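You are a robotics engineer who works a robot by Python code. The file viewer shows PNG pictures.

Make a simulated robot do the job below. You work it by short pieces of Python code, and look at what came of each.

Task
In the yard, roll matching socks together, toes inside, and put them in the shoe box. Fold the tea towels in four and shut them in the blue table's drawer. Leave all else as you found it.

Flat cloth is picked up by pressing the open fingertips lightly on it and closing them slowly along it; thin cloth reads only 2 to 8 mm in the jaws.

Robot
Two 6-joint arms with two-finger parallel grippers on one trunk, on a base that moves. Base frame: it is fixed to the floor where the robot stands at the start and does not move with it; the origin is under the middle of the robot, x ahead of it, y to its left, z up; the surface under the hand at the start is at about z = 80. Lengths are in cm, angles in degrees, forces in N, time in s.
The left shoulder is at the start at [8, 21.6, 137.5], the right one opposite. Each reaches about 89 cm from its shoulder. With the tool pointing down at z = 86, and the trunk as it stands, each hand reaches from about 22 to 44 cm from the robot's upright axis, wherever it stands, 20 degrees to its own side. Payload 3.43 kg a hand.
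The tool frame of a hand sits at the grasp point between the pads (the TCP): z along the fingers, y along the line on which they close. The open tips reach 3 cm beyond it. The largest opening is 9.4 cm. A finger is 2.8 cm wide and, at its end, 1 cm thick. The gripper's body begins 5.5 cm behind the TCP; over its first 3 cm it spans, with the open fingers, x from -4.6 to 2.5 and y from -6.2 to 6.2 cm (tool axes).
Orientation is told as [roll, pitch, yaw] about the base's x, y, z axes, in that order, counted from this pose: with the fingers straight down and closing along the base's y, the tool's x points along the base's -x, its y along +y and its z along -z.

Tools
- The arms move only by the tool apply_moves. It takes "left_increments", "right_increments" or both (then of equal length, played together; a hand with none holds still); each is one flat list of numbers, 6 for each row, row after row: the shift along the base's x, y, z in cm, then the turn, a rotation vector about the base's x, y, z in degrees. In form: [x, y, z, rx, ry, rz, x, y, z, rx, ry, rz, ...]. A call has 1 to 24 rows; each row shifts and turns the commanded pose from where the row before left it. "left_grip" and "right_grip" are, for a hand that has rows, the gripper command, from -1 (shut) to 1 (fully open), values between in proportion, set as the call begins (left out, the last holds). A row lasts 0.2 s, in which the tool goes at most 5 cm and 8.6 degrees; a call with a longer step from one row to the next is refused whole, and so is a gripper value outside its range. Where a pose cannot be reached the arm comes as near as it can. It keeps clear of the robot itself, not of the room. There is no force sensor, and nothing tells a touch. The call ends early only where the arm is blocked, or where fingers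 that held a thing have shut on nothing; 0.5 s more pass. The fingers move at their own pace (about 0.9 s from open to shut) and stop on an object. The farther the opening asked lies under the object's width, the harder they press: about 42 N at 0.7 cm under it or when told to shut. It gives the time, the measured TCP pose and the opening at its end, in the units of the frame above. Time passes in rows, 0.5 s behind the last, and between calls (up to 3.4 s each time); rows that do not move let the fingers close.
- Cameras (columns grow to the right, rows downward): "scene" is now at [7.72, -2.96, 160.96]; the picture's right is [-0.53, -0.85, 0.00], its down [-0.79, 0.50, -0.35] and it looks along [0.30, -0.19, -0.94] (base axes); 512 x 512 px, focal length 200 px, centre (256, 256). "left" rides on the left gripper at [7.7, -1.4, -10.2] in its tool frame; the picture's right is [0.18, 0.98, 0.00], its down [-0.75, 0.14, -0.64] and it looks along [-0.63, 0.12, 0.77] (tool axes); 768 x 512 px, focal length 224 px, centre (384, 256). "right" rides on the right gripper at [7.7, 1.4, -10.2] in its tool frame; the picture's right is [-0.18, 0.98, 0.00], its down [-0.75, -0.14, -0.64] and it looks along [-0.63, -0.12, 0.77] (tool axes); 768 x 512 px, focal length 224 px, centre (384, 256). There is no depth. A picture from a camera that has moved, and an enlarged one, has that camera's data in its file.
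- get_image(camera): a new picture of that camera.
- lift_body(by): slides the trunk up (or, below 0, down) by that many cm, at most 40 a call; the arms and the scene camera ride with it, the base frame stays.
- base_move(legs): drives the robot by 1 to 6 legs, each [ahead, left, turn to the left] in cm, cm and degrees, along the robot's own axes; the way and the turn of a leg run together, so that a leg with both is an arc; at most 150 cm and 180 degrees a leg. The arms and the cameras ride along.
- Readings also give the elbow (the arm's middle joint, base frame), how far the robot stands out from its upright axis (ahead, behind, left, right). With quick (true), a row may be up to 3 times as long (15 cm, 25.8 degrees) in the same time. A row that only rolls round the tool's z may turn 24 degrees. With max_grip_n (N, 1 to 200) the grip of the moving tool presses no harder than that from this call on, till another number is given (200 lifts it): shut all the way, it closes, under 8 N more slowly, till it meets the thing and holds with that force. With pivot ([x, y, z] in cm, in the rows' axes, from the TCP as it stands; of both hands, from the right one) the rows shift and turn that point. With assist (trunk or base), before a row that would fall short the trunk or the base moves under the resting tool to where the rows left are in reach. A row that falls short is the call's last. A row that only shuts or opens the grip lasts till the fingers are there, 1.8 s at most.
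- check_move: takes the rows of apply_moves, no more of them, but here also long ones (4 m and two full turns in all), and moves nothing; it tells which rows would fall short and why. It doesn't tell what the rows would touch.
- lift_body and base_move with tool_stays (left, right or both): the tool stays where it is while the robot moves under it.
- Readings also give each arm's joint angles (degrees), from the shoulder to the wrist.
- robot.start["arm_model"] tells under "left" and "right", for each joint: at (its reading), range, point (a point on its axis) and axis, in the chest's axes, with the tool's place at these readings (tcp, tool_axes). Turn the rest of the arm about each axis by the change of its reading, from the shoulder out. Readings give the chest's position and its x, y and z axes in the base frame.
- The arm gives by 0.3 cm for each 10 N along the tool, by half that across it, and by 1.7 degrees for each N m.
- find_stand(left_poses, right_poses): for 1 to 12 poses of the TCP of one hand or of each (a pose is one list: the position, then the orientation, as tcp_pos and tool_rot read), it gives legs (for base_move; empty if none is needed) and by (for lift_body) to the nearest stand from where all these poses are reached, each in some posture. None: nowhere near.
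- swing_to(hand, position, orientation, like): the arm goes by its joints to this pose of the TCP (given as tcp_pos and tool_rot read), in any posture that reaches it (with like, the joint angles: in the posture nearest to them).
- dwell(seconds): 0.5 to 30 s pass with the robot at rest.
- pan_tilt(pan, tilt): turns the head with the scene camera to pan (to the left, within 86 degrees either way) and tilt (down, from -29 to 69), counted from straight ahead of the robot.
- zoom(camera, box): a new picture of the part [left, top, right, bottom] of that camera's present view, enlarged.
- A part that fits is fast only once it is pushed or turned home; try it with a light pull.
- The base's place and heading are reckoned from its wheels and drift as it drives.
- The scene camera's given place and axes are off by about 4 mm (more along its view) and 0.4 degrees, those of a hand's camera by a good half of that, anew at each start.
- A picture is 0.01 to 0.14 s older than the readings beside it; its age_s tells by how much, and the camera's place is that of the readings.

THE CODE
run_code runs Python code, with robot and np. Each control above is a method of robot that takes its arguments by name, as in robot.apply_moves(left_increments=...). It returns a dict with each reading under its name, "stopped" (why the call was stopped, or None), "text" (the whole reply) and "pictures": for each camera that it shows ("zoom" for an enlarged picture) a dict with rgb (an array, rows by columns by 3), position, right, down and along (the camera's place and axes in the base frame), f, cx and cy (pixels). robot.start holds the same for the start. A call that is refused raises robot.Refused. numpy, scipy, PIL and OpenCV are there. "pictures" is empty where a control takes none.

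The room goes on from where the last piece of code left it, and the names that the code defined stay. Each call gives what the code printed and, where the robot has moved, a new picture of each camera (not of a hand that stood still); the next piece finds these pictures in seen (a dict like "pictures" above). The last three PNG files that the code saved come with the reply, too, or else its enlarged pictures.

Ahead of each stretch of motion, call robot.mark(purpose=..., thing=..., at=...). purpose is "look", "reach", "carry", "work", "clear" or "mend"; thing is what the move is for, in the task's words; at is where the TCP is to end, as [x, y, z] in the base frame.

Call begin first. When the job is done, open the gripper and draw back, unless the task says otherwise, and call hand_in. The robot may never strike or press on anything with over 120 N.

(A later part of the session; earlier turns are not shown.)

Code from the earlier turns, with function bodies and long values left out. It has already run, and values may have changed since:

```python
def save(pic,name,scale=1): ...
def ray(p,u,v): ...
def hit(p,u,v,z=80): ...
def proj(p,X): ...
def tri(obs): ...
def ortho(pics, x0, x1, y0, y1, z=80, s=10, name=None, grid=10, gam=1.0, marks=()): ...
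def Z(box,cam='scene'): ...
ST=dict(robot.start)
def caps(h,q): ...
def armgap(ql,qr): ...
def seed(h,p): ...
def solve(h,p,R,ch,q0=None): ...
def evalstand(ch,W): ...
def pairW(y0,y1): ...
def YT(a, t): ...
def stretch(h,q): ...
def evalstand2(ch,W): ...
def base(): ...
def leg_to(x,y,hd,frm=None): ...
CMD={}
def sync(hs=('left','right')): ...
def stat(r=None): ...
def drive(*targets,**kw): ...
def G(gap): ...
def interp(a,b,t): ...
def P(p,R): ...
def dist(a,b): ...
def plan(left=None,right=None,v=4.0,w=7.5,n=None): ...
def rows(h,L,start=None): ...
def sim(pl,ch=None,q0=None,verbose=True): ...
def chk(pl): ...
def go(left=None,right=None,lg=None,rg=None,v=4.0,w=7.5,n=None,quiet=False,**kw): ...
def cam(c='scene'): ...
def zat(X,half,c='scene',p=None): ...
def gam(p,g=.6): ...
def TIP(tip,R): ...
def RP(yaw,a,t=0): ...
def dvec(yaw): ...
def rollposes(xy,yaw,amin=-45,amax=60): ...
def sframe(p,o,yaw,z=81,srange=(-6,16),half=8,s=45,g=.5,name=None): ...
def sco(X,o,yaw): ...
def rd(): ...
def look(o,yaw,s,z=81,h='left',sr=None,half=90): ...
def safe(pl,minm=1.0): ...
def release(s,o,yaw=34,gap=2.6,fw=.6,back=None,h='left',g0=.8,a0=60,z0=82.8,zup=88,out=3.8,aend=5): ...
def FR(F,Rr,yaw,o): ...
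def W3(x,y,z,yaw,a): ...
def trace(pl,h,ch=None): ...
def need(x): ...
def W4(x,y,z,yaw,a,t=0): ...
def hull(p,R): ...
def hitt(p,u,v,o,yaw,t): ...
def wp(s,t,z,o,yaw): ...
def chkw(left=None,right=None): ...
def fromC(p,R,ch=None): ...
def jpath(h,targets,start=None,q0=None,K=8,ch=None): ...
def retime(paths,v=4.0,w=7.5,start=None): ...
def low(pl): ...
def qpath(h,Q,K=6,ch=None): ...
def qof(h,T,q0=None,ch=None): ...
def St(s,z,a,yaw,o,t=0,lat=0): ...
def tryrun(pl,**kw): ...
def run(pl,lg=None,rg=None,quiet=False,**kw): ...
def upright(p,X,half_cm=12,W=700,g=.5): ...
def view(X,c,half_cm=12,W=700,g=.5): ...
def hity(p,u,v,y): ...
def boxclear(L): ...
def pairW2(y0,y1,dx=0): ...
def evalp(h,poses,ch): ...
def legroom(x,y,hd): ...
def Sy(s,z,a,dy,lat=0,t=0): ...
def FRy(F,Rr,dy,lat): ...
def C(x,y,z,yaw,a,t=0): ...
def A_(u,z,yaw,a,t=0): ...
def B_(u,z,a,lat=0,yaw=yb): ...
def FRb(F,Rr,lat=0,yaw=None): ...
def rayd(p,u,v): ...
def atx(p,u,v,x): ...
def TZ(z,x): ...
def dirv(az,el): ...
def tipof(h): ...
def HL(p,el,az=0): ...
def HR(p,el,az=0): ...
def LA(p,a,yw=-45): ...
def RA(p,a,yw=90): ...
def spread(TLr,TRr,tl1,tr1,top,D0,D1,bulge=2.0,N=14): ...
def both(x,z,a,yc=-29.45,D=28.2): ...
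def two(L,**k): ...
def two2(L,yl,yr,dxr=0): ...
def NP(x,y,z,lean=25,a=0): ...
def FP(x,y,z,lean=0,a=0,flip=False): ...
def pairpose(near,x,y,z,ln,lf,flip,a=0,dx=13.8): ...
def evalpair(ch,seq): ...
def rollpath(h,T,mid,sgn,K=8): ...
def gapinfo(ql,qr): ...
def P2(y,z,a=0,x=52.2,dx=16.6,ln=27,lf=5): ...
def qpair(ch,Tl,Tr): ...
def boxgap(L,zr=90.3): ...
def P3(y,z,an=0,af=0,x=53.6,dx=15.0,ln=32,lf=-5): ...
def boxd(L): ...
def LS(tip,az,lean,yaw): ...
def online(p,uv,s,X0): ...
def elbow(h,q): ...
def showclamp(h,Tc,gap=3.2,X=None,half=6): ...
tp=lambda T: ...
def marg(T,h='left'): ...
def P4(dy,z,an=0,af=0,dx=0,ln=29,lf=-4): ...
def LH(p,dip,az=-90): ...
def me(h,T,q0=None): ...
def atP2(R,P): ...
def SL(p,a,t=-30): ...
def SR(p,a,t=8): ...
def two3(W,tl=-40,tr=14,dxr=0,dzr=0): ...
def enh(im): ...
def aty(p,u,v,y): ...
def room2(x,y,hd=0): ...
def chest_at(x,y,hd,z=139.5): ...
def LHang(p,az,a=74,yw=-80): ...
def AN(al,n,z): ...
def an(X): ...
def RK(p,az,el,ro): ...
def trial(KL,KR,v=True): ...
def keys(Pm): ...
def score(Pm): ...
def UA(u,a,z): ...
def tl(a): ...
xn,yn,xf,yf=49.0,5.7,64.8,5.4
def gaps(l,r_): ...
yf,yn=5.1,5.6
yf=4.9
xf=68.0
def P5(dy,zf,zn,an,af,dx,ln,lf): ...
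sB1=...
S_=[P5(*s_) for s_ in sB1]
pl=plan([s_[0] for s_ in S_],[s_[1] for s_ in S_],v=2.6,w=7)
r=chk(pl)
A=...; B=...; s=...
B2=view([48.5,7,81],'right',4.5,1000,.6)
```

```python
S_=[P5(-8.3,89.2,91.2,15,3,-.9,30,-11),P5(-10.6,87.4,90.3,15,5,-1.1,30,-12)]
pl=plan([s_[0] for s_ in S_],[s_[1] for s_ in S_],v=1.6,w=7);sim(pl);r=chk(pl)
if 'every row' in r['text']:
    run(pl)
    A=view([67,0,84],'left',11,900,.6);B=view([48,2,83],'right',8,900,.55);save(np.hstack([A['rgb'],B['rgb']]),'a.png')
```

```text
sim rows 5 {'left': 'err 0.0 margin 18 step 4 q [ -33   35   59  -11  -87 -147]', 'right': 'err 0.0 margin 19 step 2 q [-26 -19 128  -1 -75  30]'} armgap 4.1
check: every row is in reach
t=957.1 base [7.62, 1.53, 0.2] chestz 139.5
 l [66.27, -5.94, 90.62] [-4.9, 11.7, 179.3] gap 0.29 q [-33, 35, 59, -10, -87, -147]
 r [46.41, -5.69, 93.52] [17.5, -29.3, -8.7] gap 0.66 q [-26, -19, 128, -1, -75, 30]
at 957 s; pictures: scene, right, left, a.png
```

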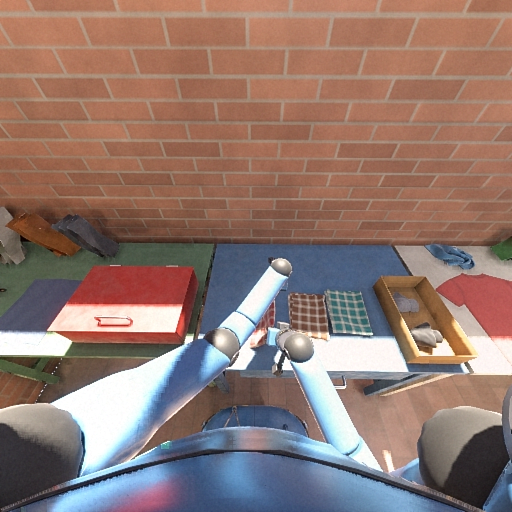

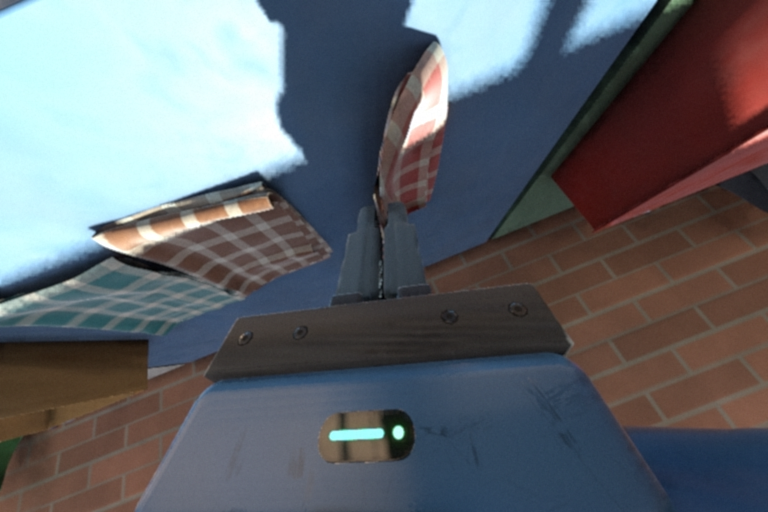

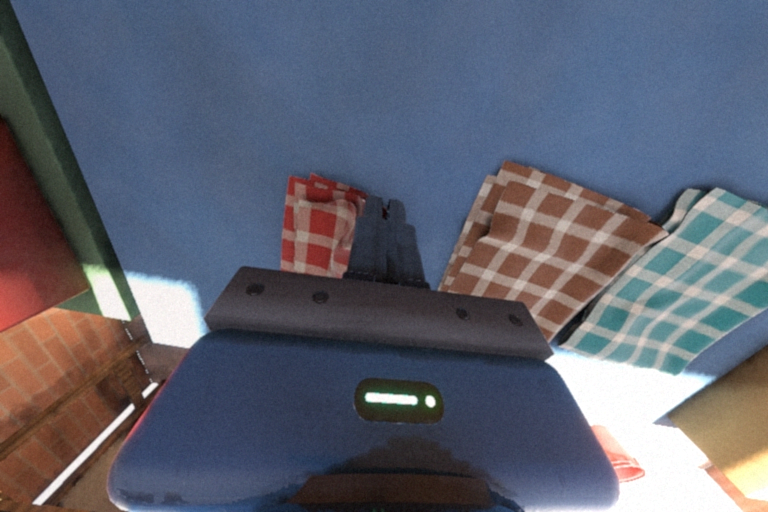

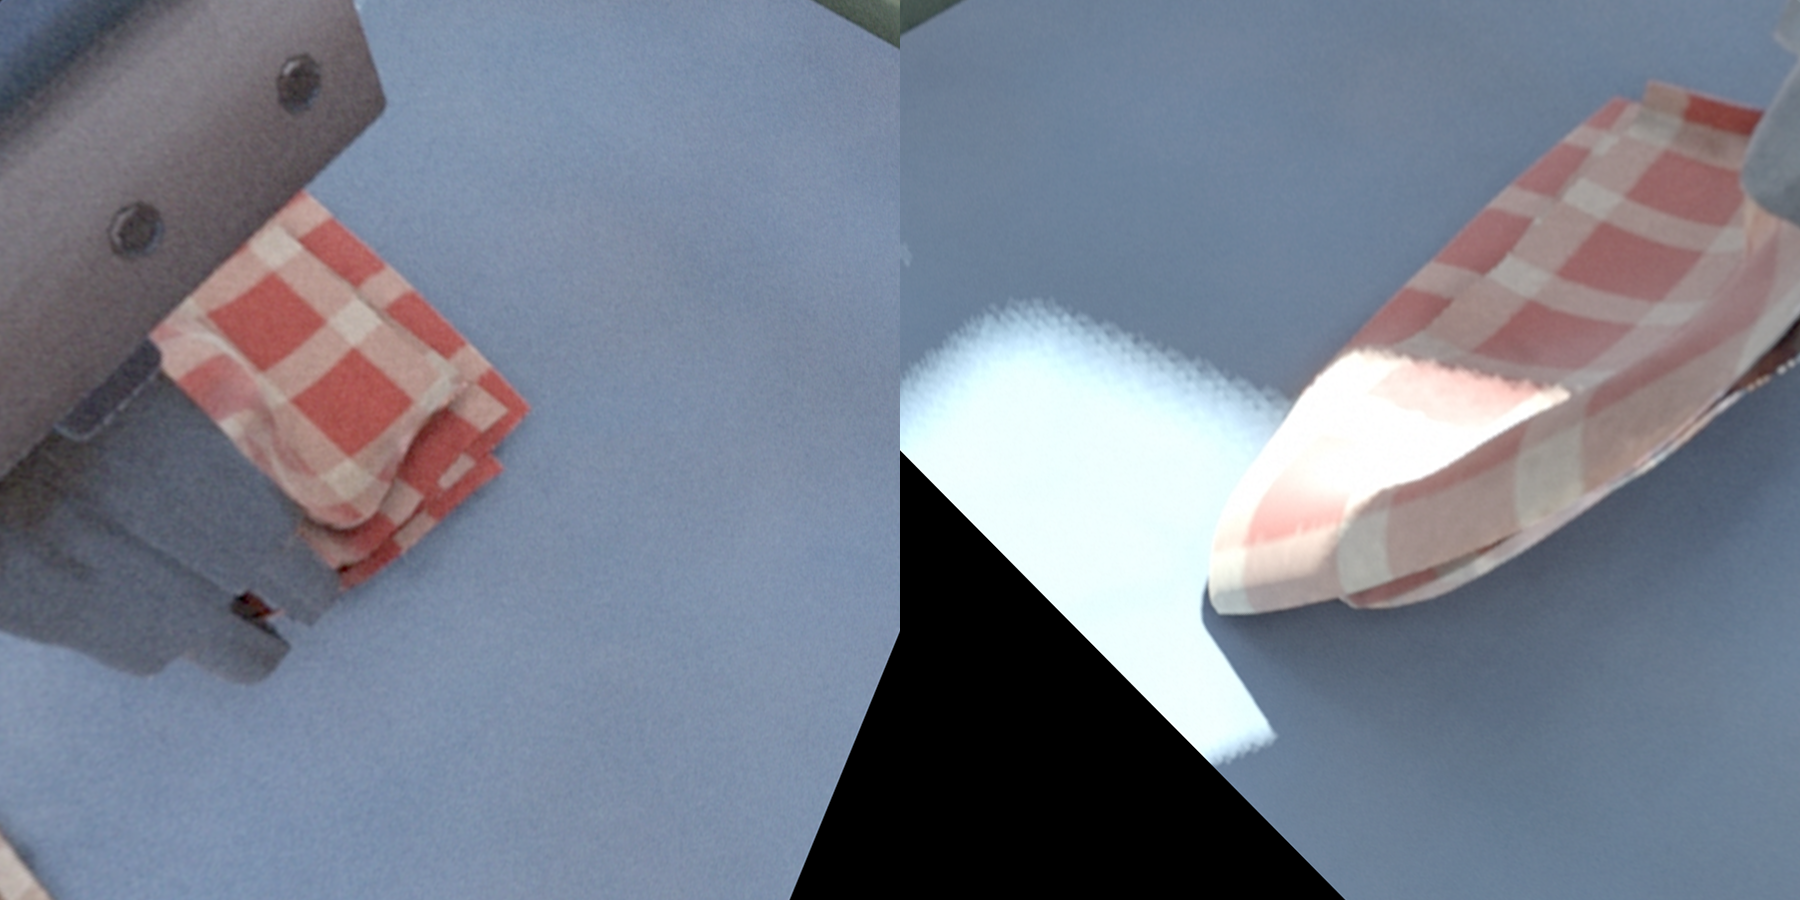

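```python
for n,uv in (('low end',(445,603)),('upper corner',(322,612))): print(n,hit(B,*uv,80.3).round(1))
for uv in ((500,470),(530,409)): print(hit(A,*uv,80.3).round(1))
B2=view([47.8,2.5,81],'right',4,1000,.6);save(enh(B2['rgb']),'a.png')
```

```text
low end [46.8  1.4 80.3]
upper corner [45.5  3.3 80.3]
[67.5  1.6 80.3]
[66.9  3.7 80.3]
at 957 s; pictures: a.png
```

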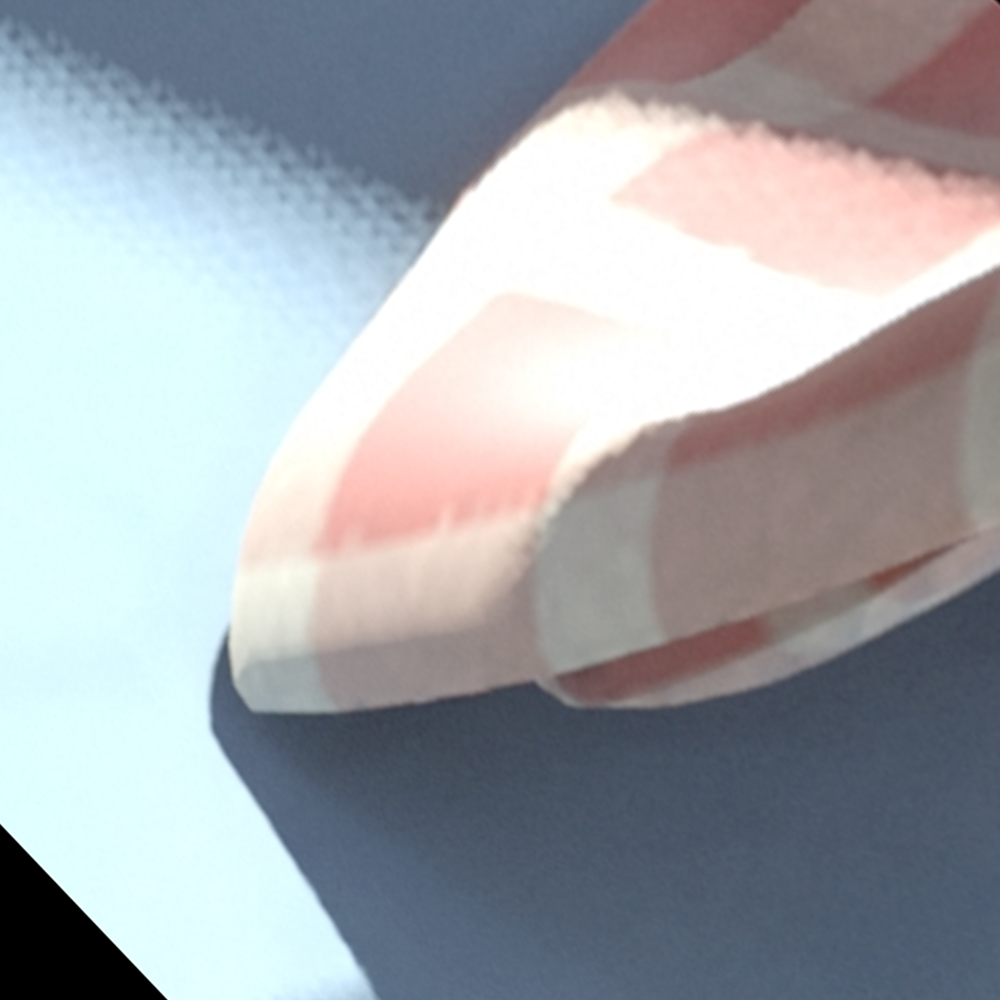

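```python
S_=[P5(-13.0,84.8,86.4,14,7,-1.5,29,-13),P5(-15.4,81.7,82.0,14,9,-2.0,28,-15)]
pl=plan([s_[0] for s_ in S_],[s_[1] for s_ in S_],v=2.2,w=7);sim(pl);r=chk(pl)
if 'every row' in r['text']:
    run(pl,quiet=True)
    robot.mark(purpose='clear',thing='red tea towel',at=[65,-12.5,89])
    go(left=[CMD['left']],right=[CMD['right']],lg=1.6,rg=1.8,n=[2],quiet=True)
    S_=[P5(-17.3,82.0,82.3,6,3,-2,27,-15),P5(-17.5,86.5,86.5,3,0,-2,27,-13)]
    go(left=[s_[0] for s_ in S_],right=[s_[1] for s_ in S_],v=1.6)
    A=view([63,-4,81],'left',12,900,.6);B=view([47,-4,81],'right',12,900,.55);save(np.hstack([A['rgb'],B['rgb']]),'a.png')
    s=view([56,-4,81],'scene',16,900,g=.7);save(s,'c.png')
```

```text
sim rows 6 {'left': 'err 0.0 margin 26 step 8 q [ -40   45   30  -17  -70 -136]', 'right': 'err 0.0 margin 21 step 3 q [-15 -23 116   6 -63  17]'} armgap 5.3
check: every row is in reach
t=961.5 base [7.62, 1.53, 0.2] chestz 139.5
 l [65.28, -12.6, 89.7] [0.0, 12.9, -179.7] gap 1.58 q [-38, 39, 50, -8, -79, -141]
 r [45.64, -12.17, 89.82] [3.9, -27.2, -1.4] gap 1.76 q [-18, -22, 125, -6, -76, 19]
at 961 s; pictures: scene, right, left, a.png, c.png
```

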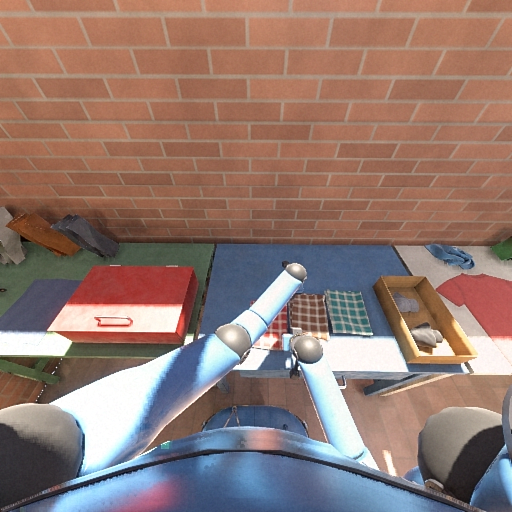

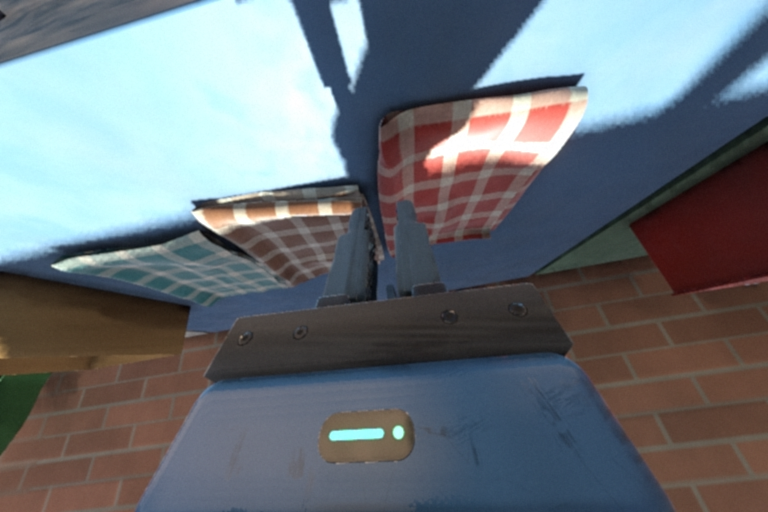

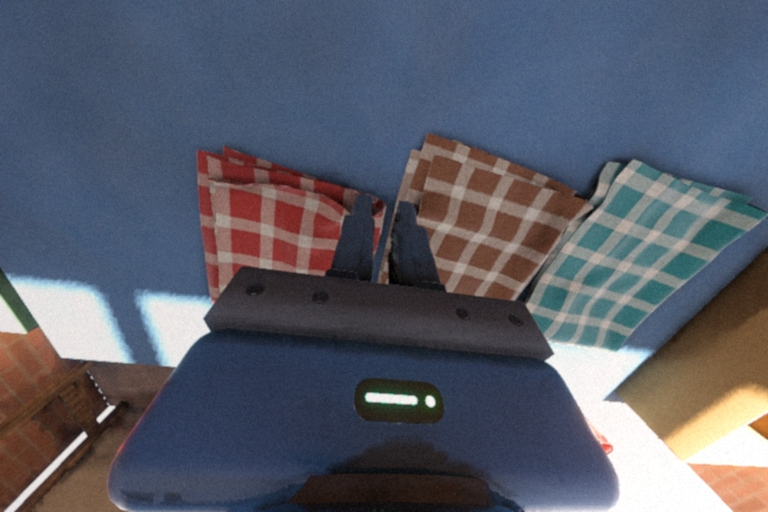

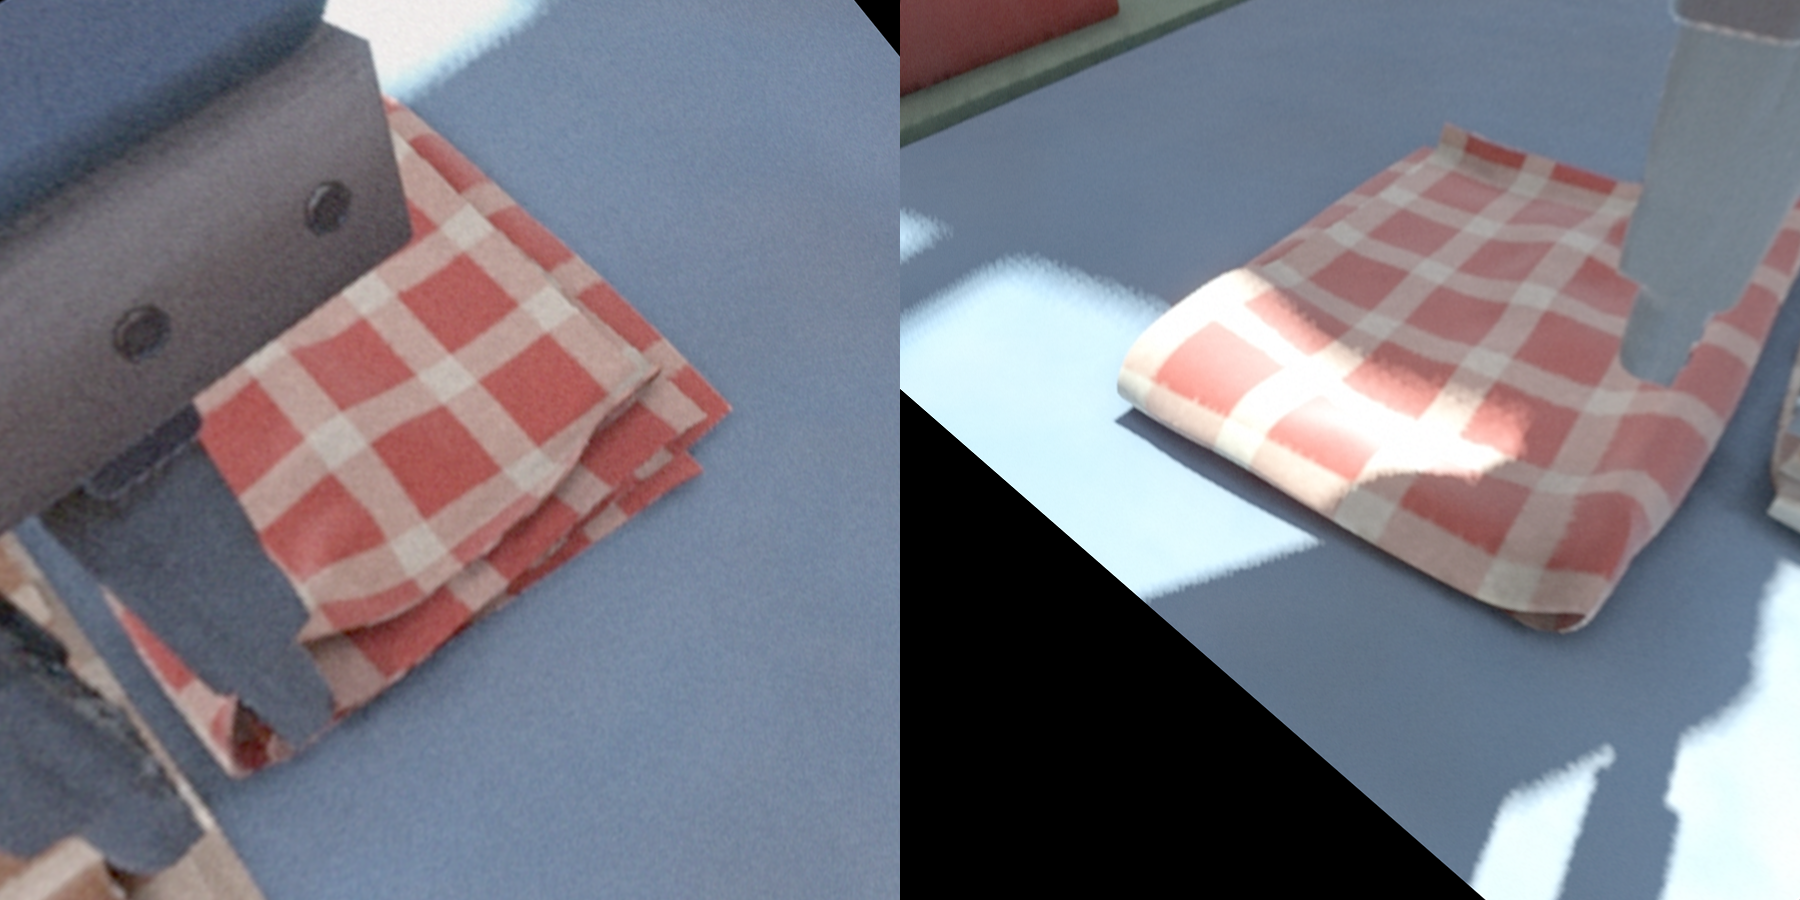

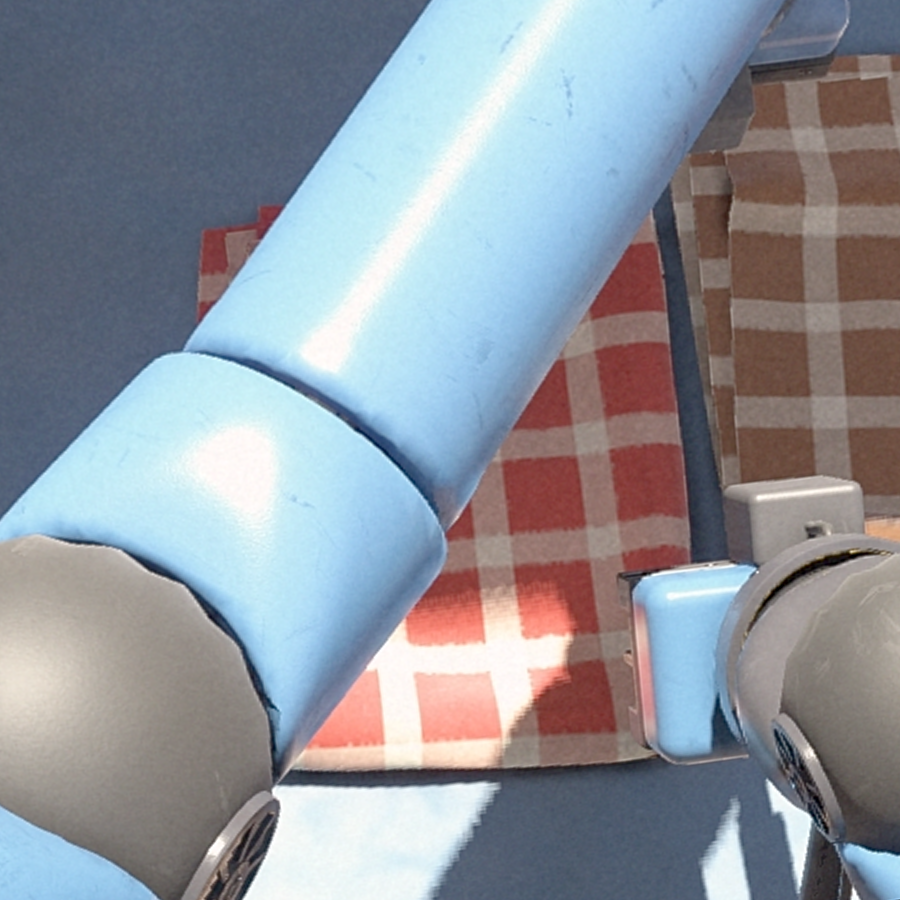

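```python
print({k:v for k,v in ST.items() if k not in('pictures','text') and not k.endswith('joint_angles')})
for h in('left','right'): print([ (j['range']) for j in robot.start['arm_model'][h]['joints']] if 'joints' in robot.start['arm_model'][h] else robot.start['arm_model'][h])
p=cam('scene');z=Z([200,340,420,440],'scene');save(gam(z,.55),'a.png',3)
```

```text
{'stopped': None, 'time': 961.5, 'left_tcp_pos': [65.28, -12.6, 89.7], 'left_tool_rot': [0.0, 12.9, -179.7], 'left_finger_gap': 1.58, 'left_joint angles': [-38.2, 39.2, 0.0, 50.2, -8.1, -79.3, -140.9], 'left_elbow': [35.7, 6.9, 113.8], 'right_tcp_pos': [45.64, -12.17, 89.82], 'right_tool_rot': [3.9, -27.2, -1.4], 'right_finger_gap': 1.76, 'right_joint angles': [-18.5, -21.6, 0.0, 124.7, -5.5, -76.2, 19.2], 'right_elbow': [6.1, -23.5, 104.4], 'trunk travel left (down, up)': [-72.7, 11.3], 'robot x, y, heading': [7.62, 1.53, 0.2], 'stands out': [65.0, 39.0, 35.0, 38.0], 'chest position': [7.5, 1.24, 139.48], 'chest axes': [[1.0, 0.0029, -0.0002], [-0.0029, 1.0, 0.0001], [0.0002, -0.0001, 1.0]], 'head pan, tilt': [0.1, 48.0], 'arm_model': {'left': {'at': [-35.25, 18.35, 0.0, 89.66, 0.01, -107.93, 35.3], 'range': [[-107.0, 107.0], [-66.0, 124.0], [0.0, 0.0], [2.0, 147.0], [-164.0, 164.0], [-115.0, 115.0], [-172.0, 172.0]], 'point': [[7.97, 21.58, 10.21], [7.97, 21.58, 0.02], [10.77, 19.6, -10.3], [20.17, 12.96, -33.21], [28.99, 6.72, -33.59], [45.76, -5.13, -26.91], [45.77, -5.14, -33.91]], 'axis': [[-0.0002, 0.0001, 1.0], [-0.5772, -0.8166, 0.0], [0.0, 0.0, 0.0], [-0.5772, -0.8166, 0.0], [-0.7765, 0.5489, -0.3094], [-0.5773, -0.8166, 0.0002], [-0.0012, 0.0011, 1.0]], 'slides': [False, False, False, False, False, False, False], 'tcp': [45.79, -5.15, -47.41], 'tool_axes': [[-1.0, -0.0007, -0.0012], [-0.0007, 1.0,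 -0.0011], [0.0012, -0.0011, -1.0]]}, 'right': {'at': [28.85, 9.57, 0.0, 104.42, 0.0, -114.01, -28.85], 'range': [[-107.0, 107.0], [-66.0, 124.0], [0.0, 0.0], [2.0, 147.0], [-164.0, 164.0], [-115.0, 115.0], [-172.0, 172.0]], 'point': [[7.97, -21.55, 10.21], [7.97, -21.55, 0.02], [9.56, -22.42, -10.7], [16.45, -26.22, -35.1], [25.9, -31.43, -34.35], [43.18, -40.95, -25.56], [43.18, -40.95, -32.56]], 'axis': [[0.0002, -0.0001, -1.0], [-0.4825, -0.8759, 0.0], [0.0, 0.0, 0.0], [-0.4825, -0.8759, 0.0], [0.8002, -0.4408, 0.4067], [-0.4825, -0.8759, 0.0], [-0.0002, 0.0001, -1.0]], 'slides': [False, False, False, False, False, False, False], 'tcp': [43.18, -40.94, -46.06], 'tool_axes': [[-1.0, 0.0, 0.0002], [0.0, 1.0, 0.0001], [-0.0002, 0.0001, -1.0]]}}, "left joints allow a turn about the tool's z of": [30.0, -310.0], "right joints allow a turn about the tool's z of": [150.0, -190.0], 'taken': '', 'stopped in row 1 (right hand)': 'the held thing left the tool; the commanded pose is now the measured one', 'left hand out of reach, approached as far as the arm can': 'row 5 (row 5: the arm is stretched; short by 0.7 cm and 0.0 degrees)'}
{'at': [-35.25, 18.35, 0.0, 89.66, 0.01, -107.93, 35.3], 'range': [[-107.0, 107.0], [-66.0, 124.0], [0.0, 0.0], [2.0, 147.0], [-164.0, 164.0], [-115.0, 115.0], [-172.0, 172.0]], 'point': [[7.97, 21.58, 10.21], [7.97, 21.58, 0.02], [10.77, 19.6, -10.3], [20.17, 12.96, -33.21], [28.99, 6.72, -33.59], [45.76, -5.13, -26.91], [45.77, -5.14, -33.91]], 'axis': [[-0.0002, 0.0001, 1.0], [-0.5772, -0.8166, 0.0], [0.0, 0.0, 0.0], [-0.5772, -0.8166, 0.0], [-0.7765, 0.5489, -0.3094], [-0.5773, -0.8166, 0.0002], [-0.0012, 0.0011, 1.0]], 'slides': [False, False, False, False, False, False, False], 'tcp': [45.79, -5.15, -47.41], 'tool_axes': [[-1.0, -0.0007, -0.0012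], [-0.0007, 1.0, -0.0011], [0.0012, -0.0011, -1.0]]}
{'at': [28.85, 9.57, 0.0, 104.42, 0.0, -114.01, -28.85], 'range': [[-107.0, 107.0], [-66.0, 124.0], [0.0, 0.0], [2.0, 147.0], [-164.0, 164.0], [-115.0, 115.0], [-172.0, 172.0]], 'point': [[7.97, -21.55, 10.21], [7.97, -21.55, 0.02], [9.56, -22.42, -10.7], [16.45, -26.22, -35.1], [25.9, -31.43, -34.35], [43.18, -40.95, -25.56], [43.18, -40.95, -32.56]], 'axis': [[0.0002, -0.0001, -1.0], [-0.4825, -0.8759, 0.0], [0.0, 0.0, 0.0], [-0.4825, -0.8759, 0.0], [0.8002, -0.4408, 0.4067], [-0.4825, -0.8759, 0.0], [-0.0002, 0.0001, -1.0]], 'slides': [False, False, False, False, False, False, False], 'tcp': [43.18, -40.94, -46.06], 'tool_axes': [[-1.0, 0.0, 0.0002], [0.0, 1.0, 0.0001], [-0.0002, 0.0001, -1.0]]}
at 961 s; pictures: a.png
```

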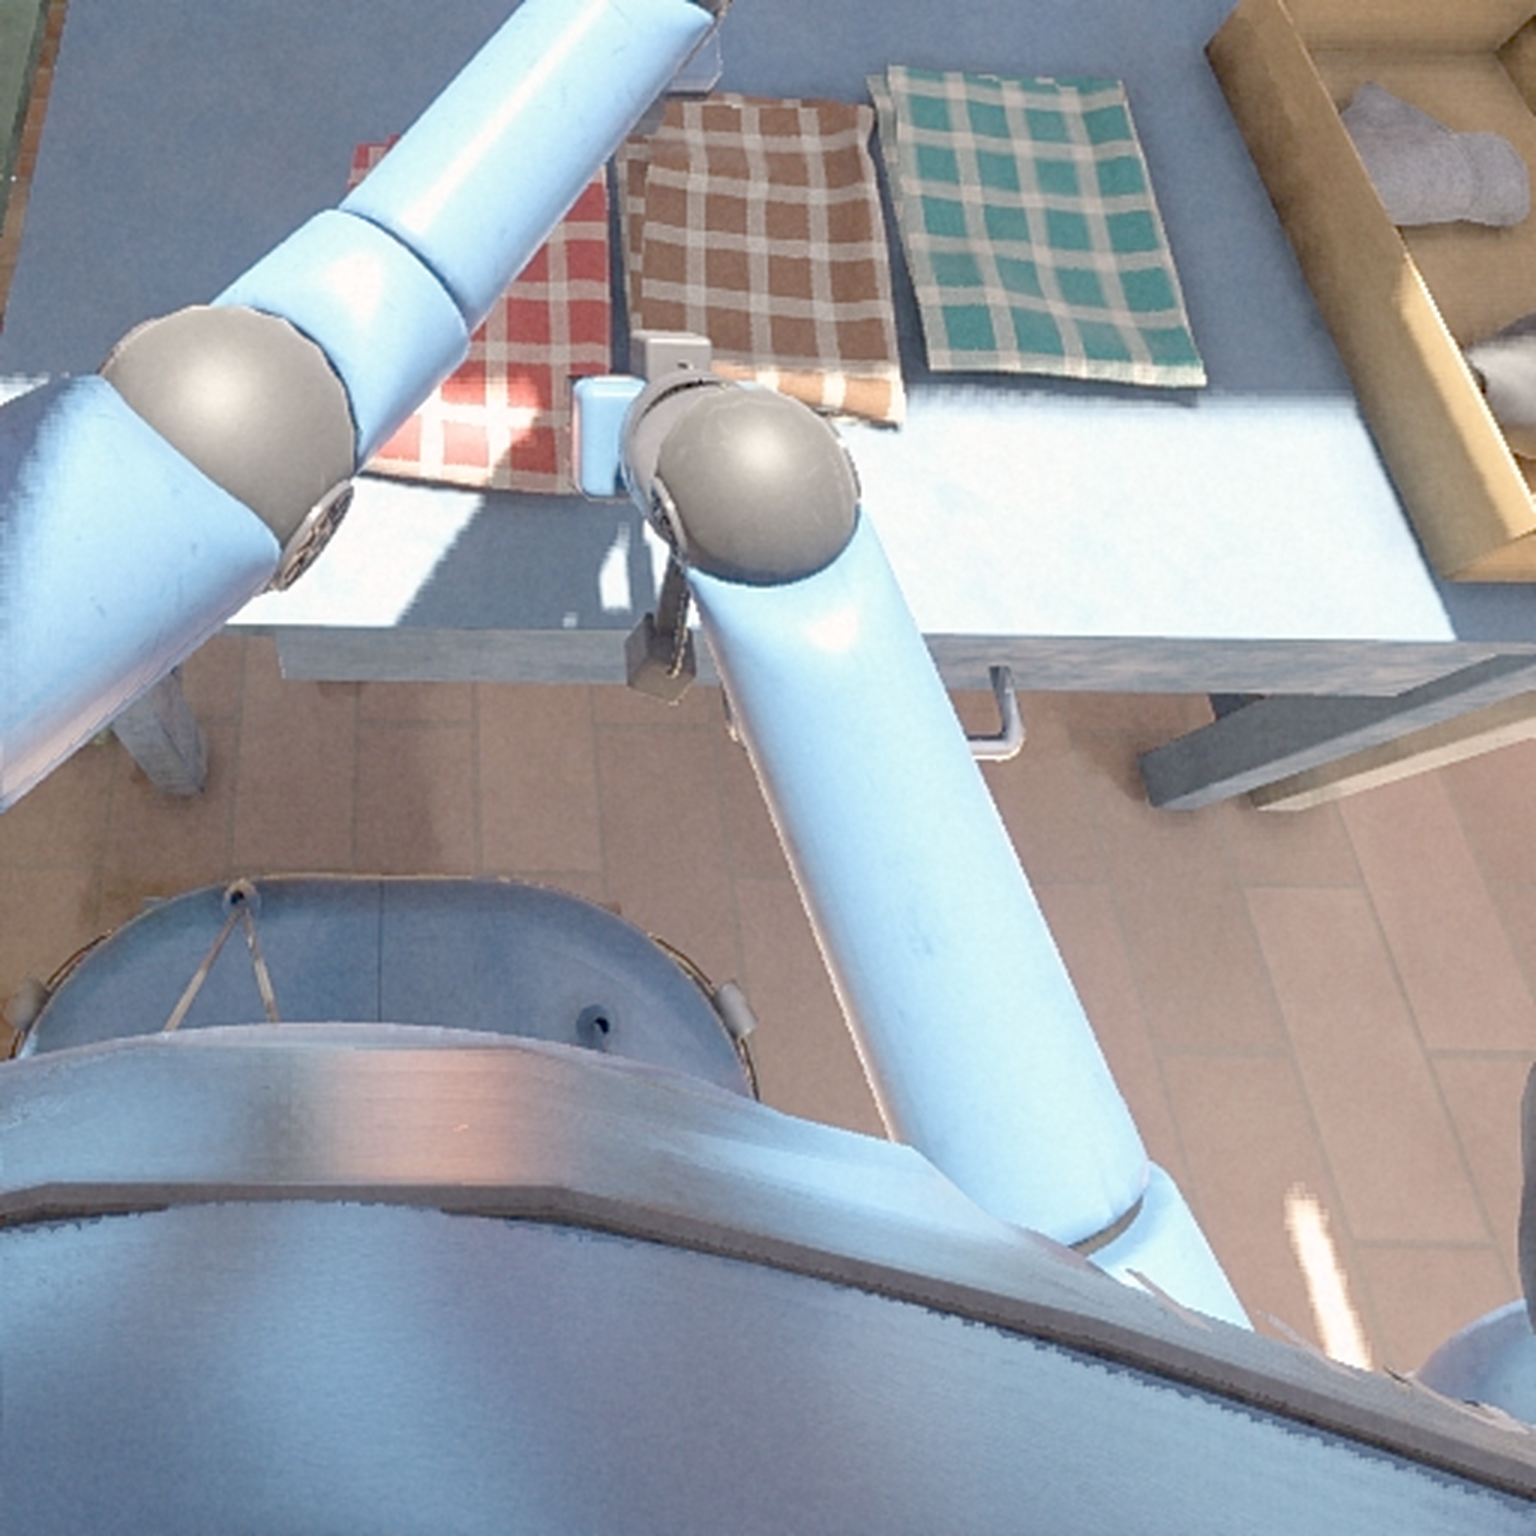

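```python
robot.mark(purpose='reach',thing="blue table's drawer",at=[14,-23.7,89.8])
drive((-24,-10,0))
p=cam('scene');u=proj(p,[40,-25,74]);z=Z([u[0]-90,u[1]-90,u[0]+90,u[1]+90],'scene');save(gam(z,.55),'a.png',2.5)
```

```text
t=964.3 base [-23.46, -9.63, -0.3] chestz 139.5
 l [33.85, -24.57, 89.78] [-0.1, 13.0, 179.8] gap 1.58 q [-38, 39, 50, -8, -79, -141]
 r [14.22, -23.89, 89.83] [3.4, -27.3, -1.7] gap 1.76 q [-19, -22, 125, -6, -76, 20]
at 964 s; pictures: scene, right, left, a.png
```

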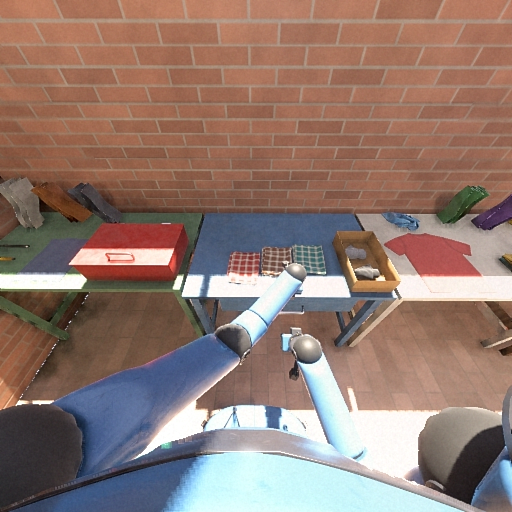

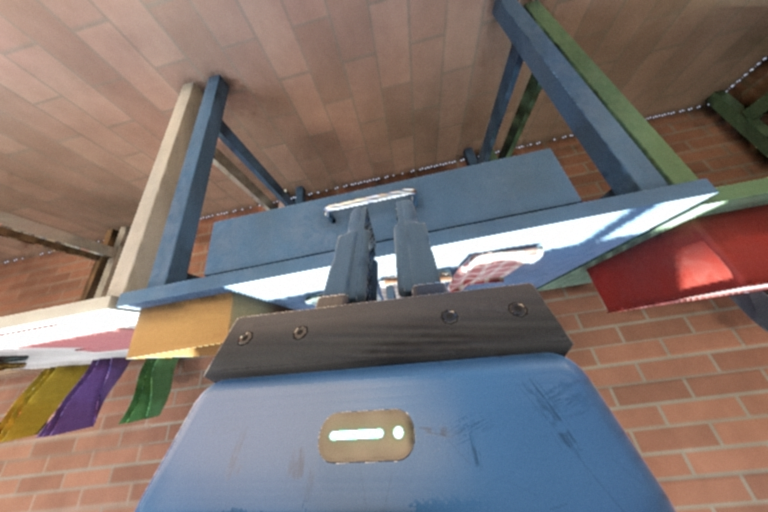

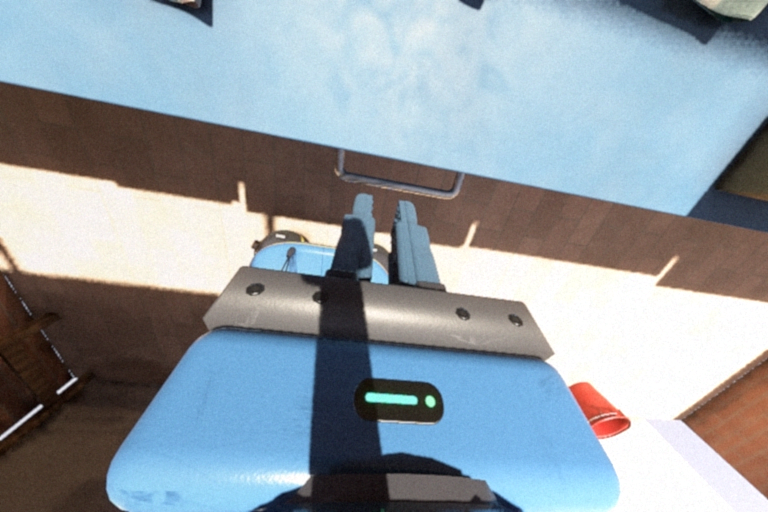

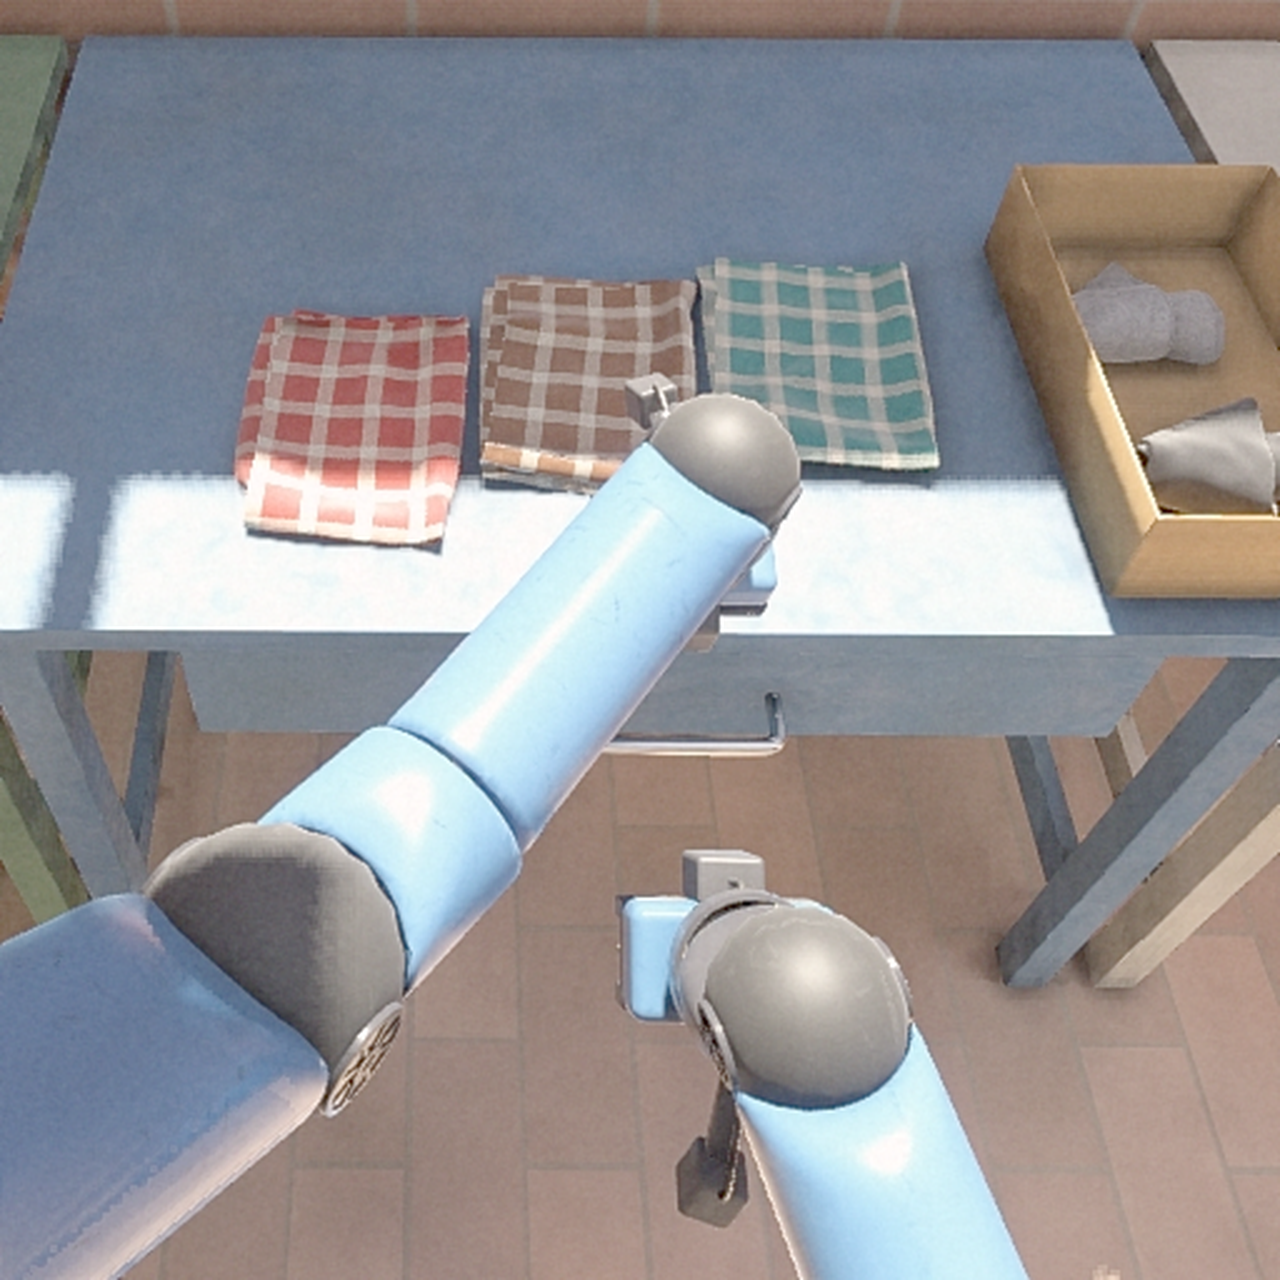

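```python
A=view([34,-27,70],'left',12,900,.6);B=view([34,-27,70],'right',12,900,.6);save(np.hstack([A['rgb'],B['rgb']]),'a.png')
C=view([37,-27,72],'right',45,1400,.6);save(C['rgb'][350:1100],'b.png')
```

```text
at 964 s; pictures: a.png, b.png
```

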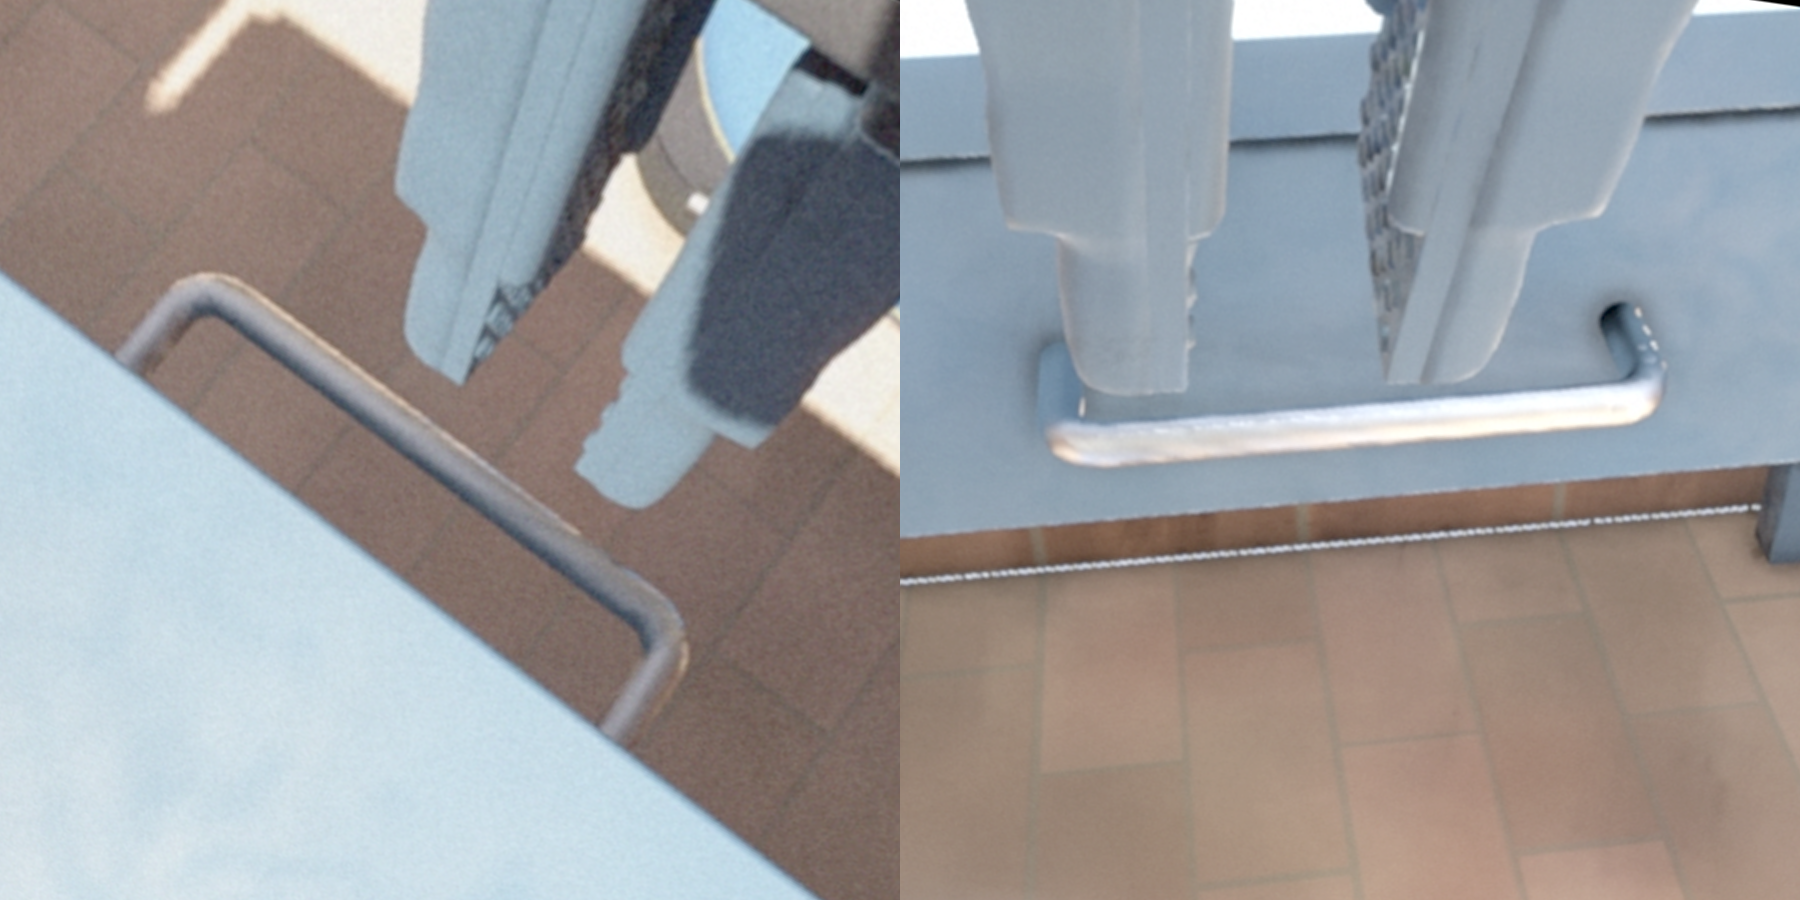

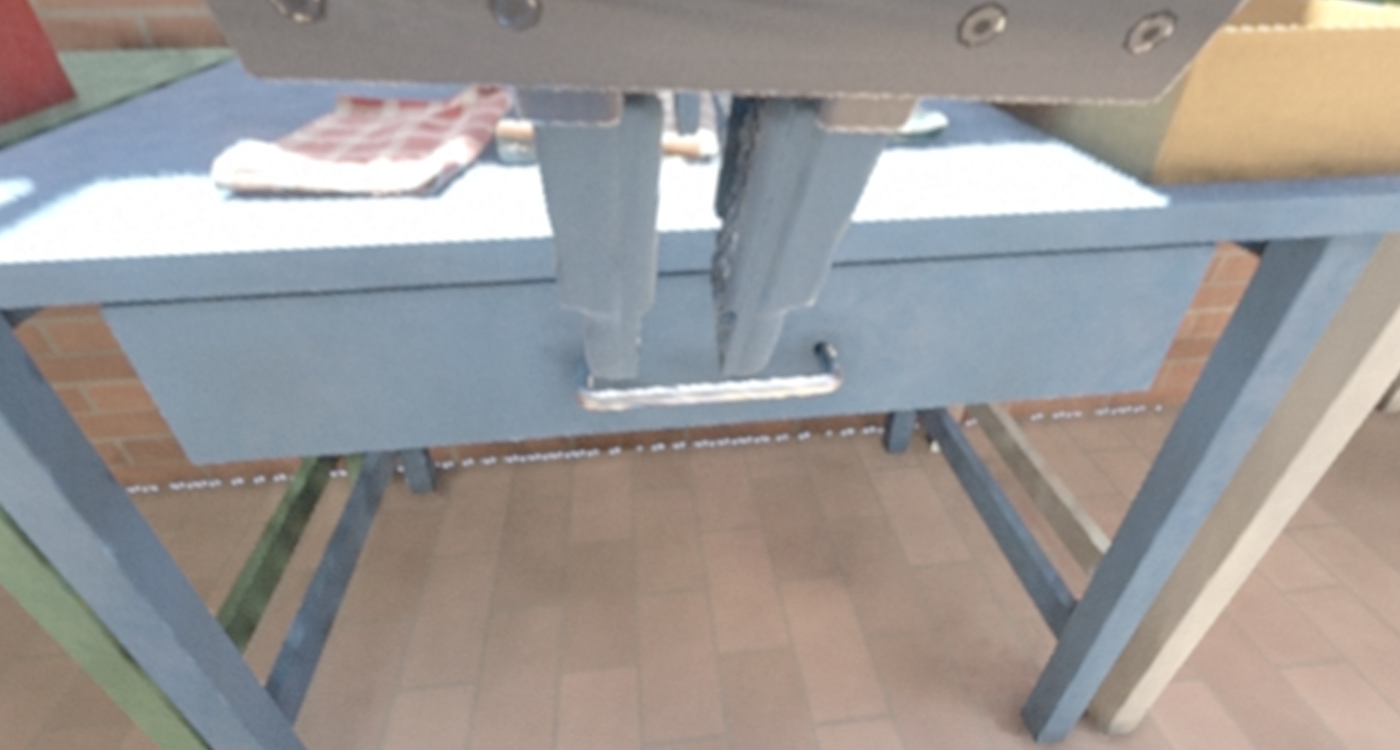

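```python
hR,e1=tri([(A,204,292),(B,1645-900,400)]);hL,e2=tri([(A,668,640),(B,1066-900,444)]);print(hL.round(2),hR.round(2),e1,e2)
e_=[hit(A,0,270,80),hit(A,820,900,80)];print('edge',[x.round(2) for x in e_])
def atx(p,u,v,x): d=ray(p,u,v);o=np.array(p['position']);return o+d*(x-o[0])/d[0]
xe=(e_[0][0]+e_[1][0])/2
for n,uv in (('TL',(103,307)),('BL',(196,466)),('TR',(1216,246)),('BR',(1150,389)),('edge top',(300,248)),('edge bot',(300,294)),('foot',(823,349))): print(n,atx(C,uv[0],uv[1]+350,xe+.2).round(1))
p=cam('scene');u=proj(p,[58,-22,80]);z=Z([u[0]-60,u[1]-60,u[0]+60,u[1]+60],'scene')
o=ortho([p,z],30,80,-62,12,z=80.6,s=16,name='b.png',grid=5,gam=.7)
```

```text
[ 34.68 -19.55  70.48] [ 34.56 -35.08  70.36] [0.16, 0.16] [0.01, 0.01]
edge [array([ 37.97, -34.57,  80.  ]), array([ 38.06, -16.12,  80.  ])]
TL [38.2  6.7 76.9]
BL [38.2  6.8 64.7]
TR [ 38.2 -62.2  76.7]
BR [ 38.2 -62.5  64.5]
edge top [38.2 -4.8 79.9]
edge bot [38.2 -3.9 77. ]
foot [ 38.2 -35.6  70.5]
at 964 s; pictures: b.png
```

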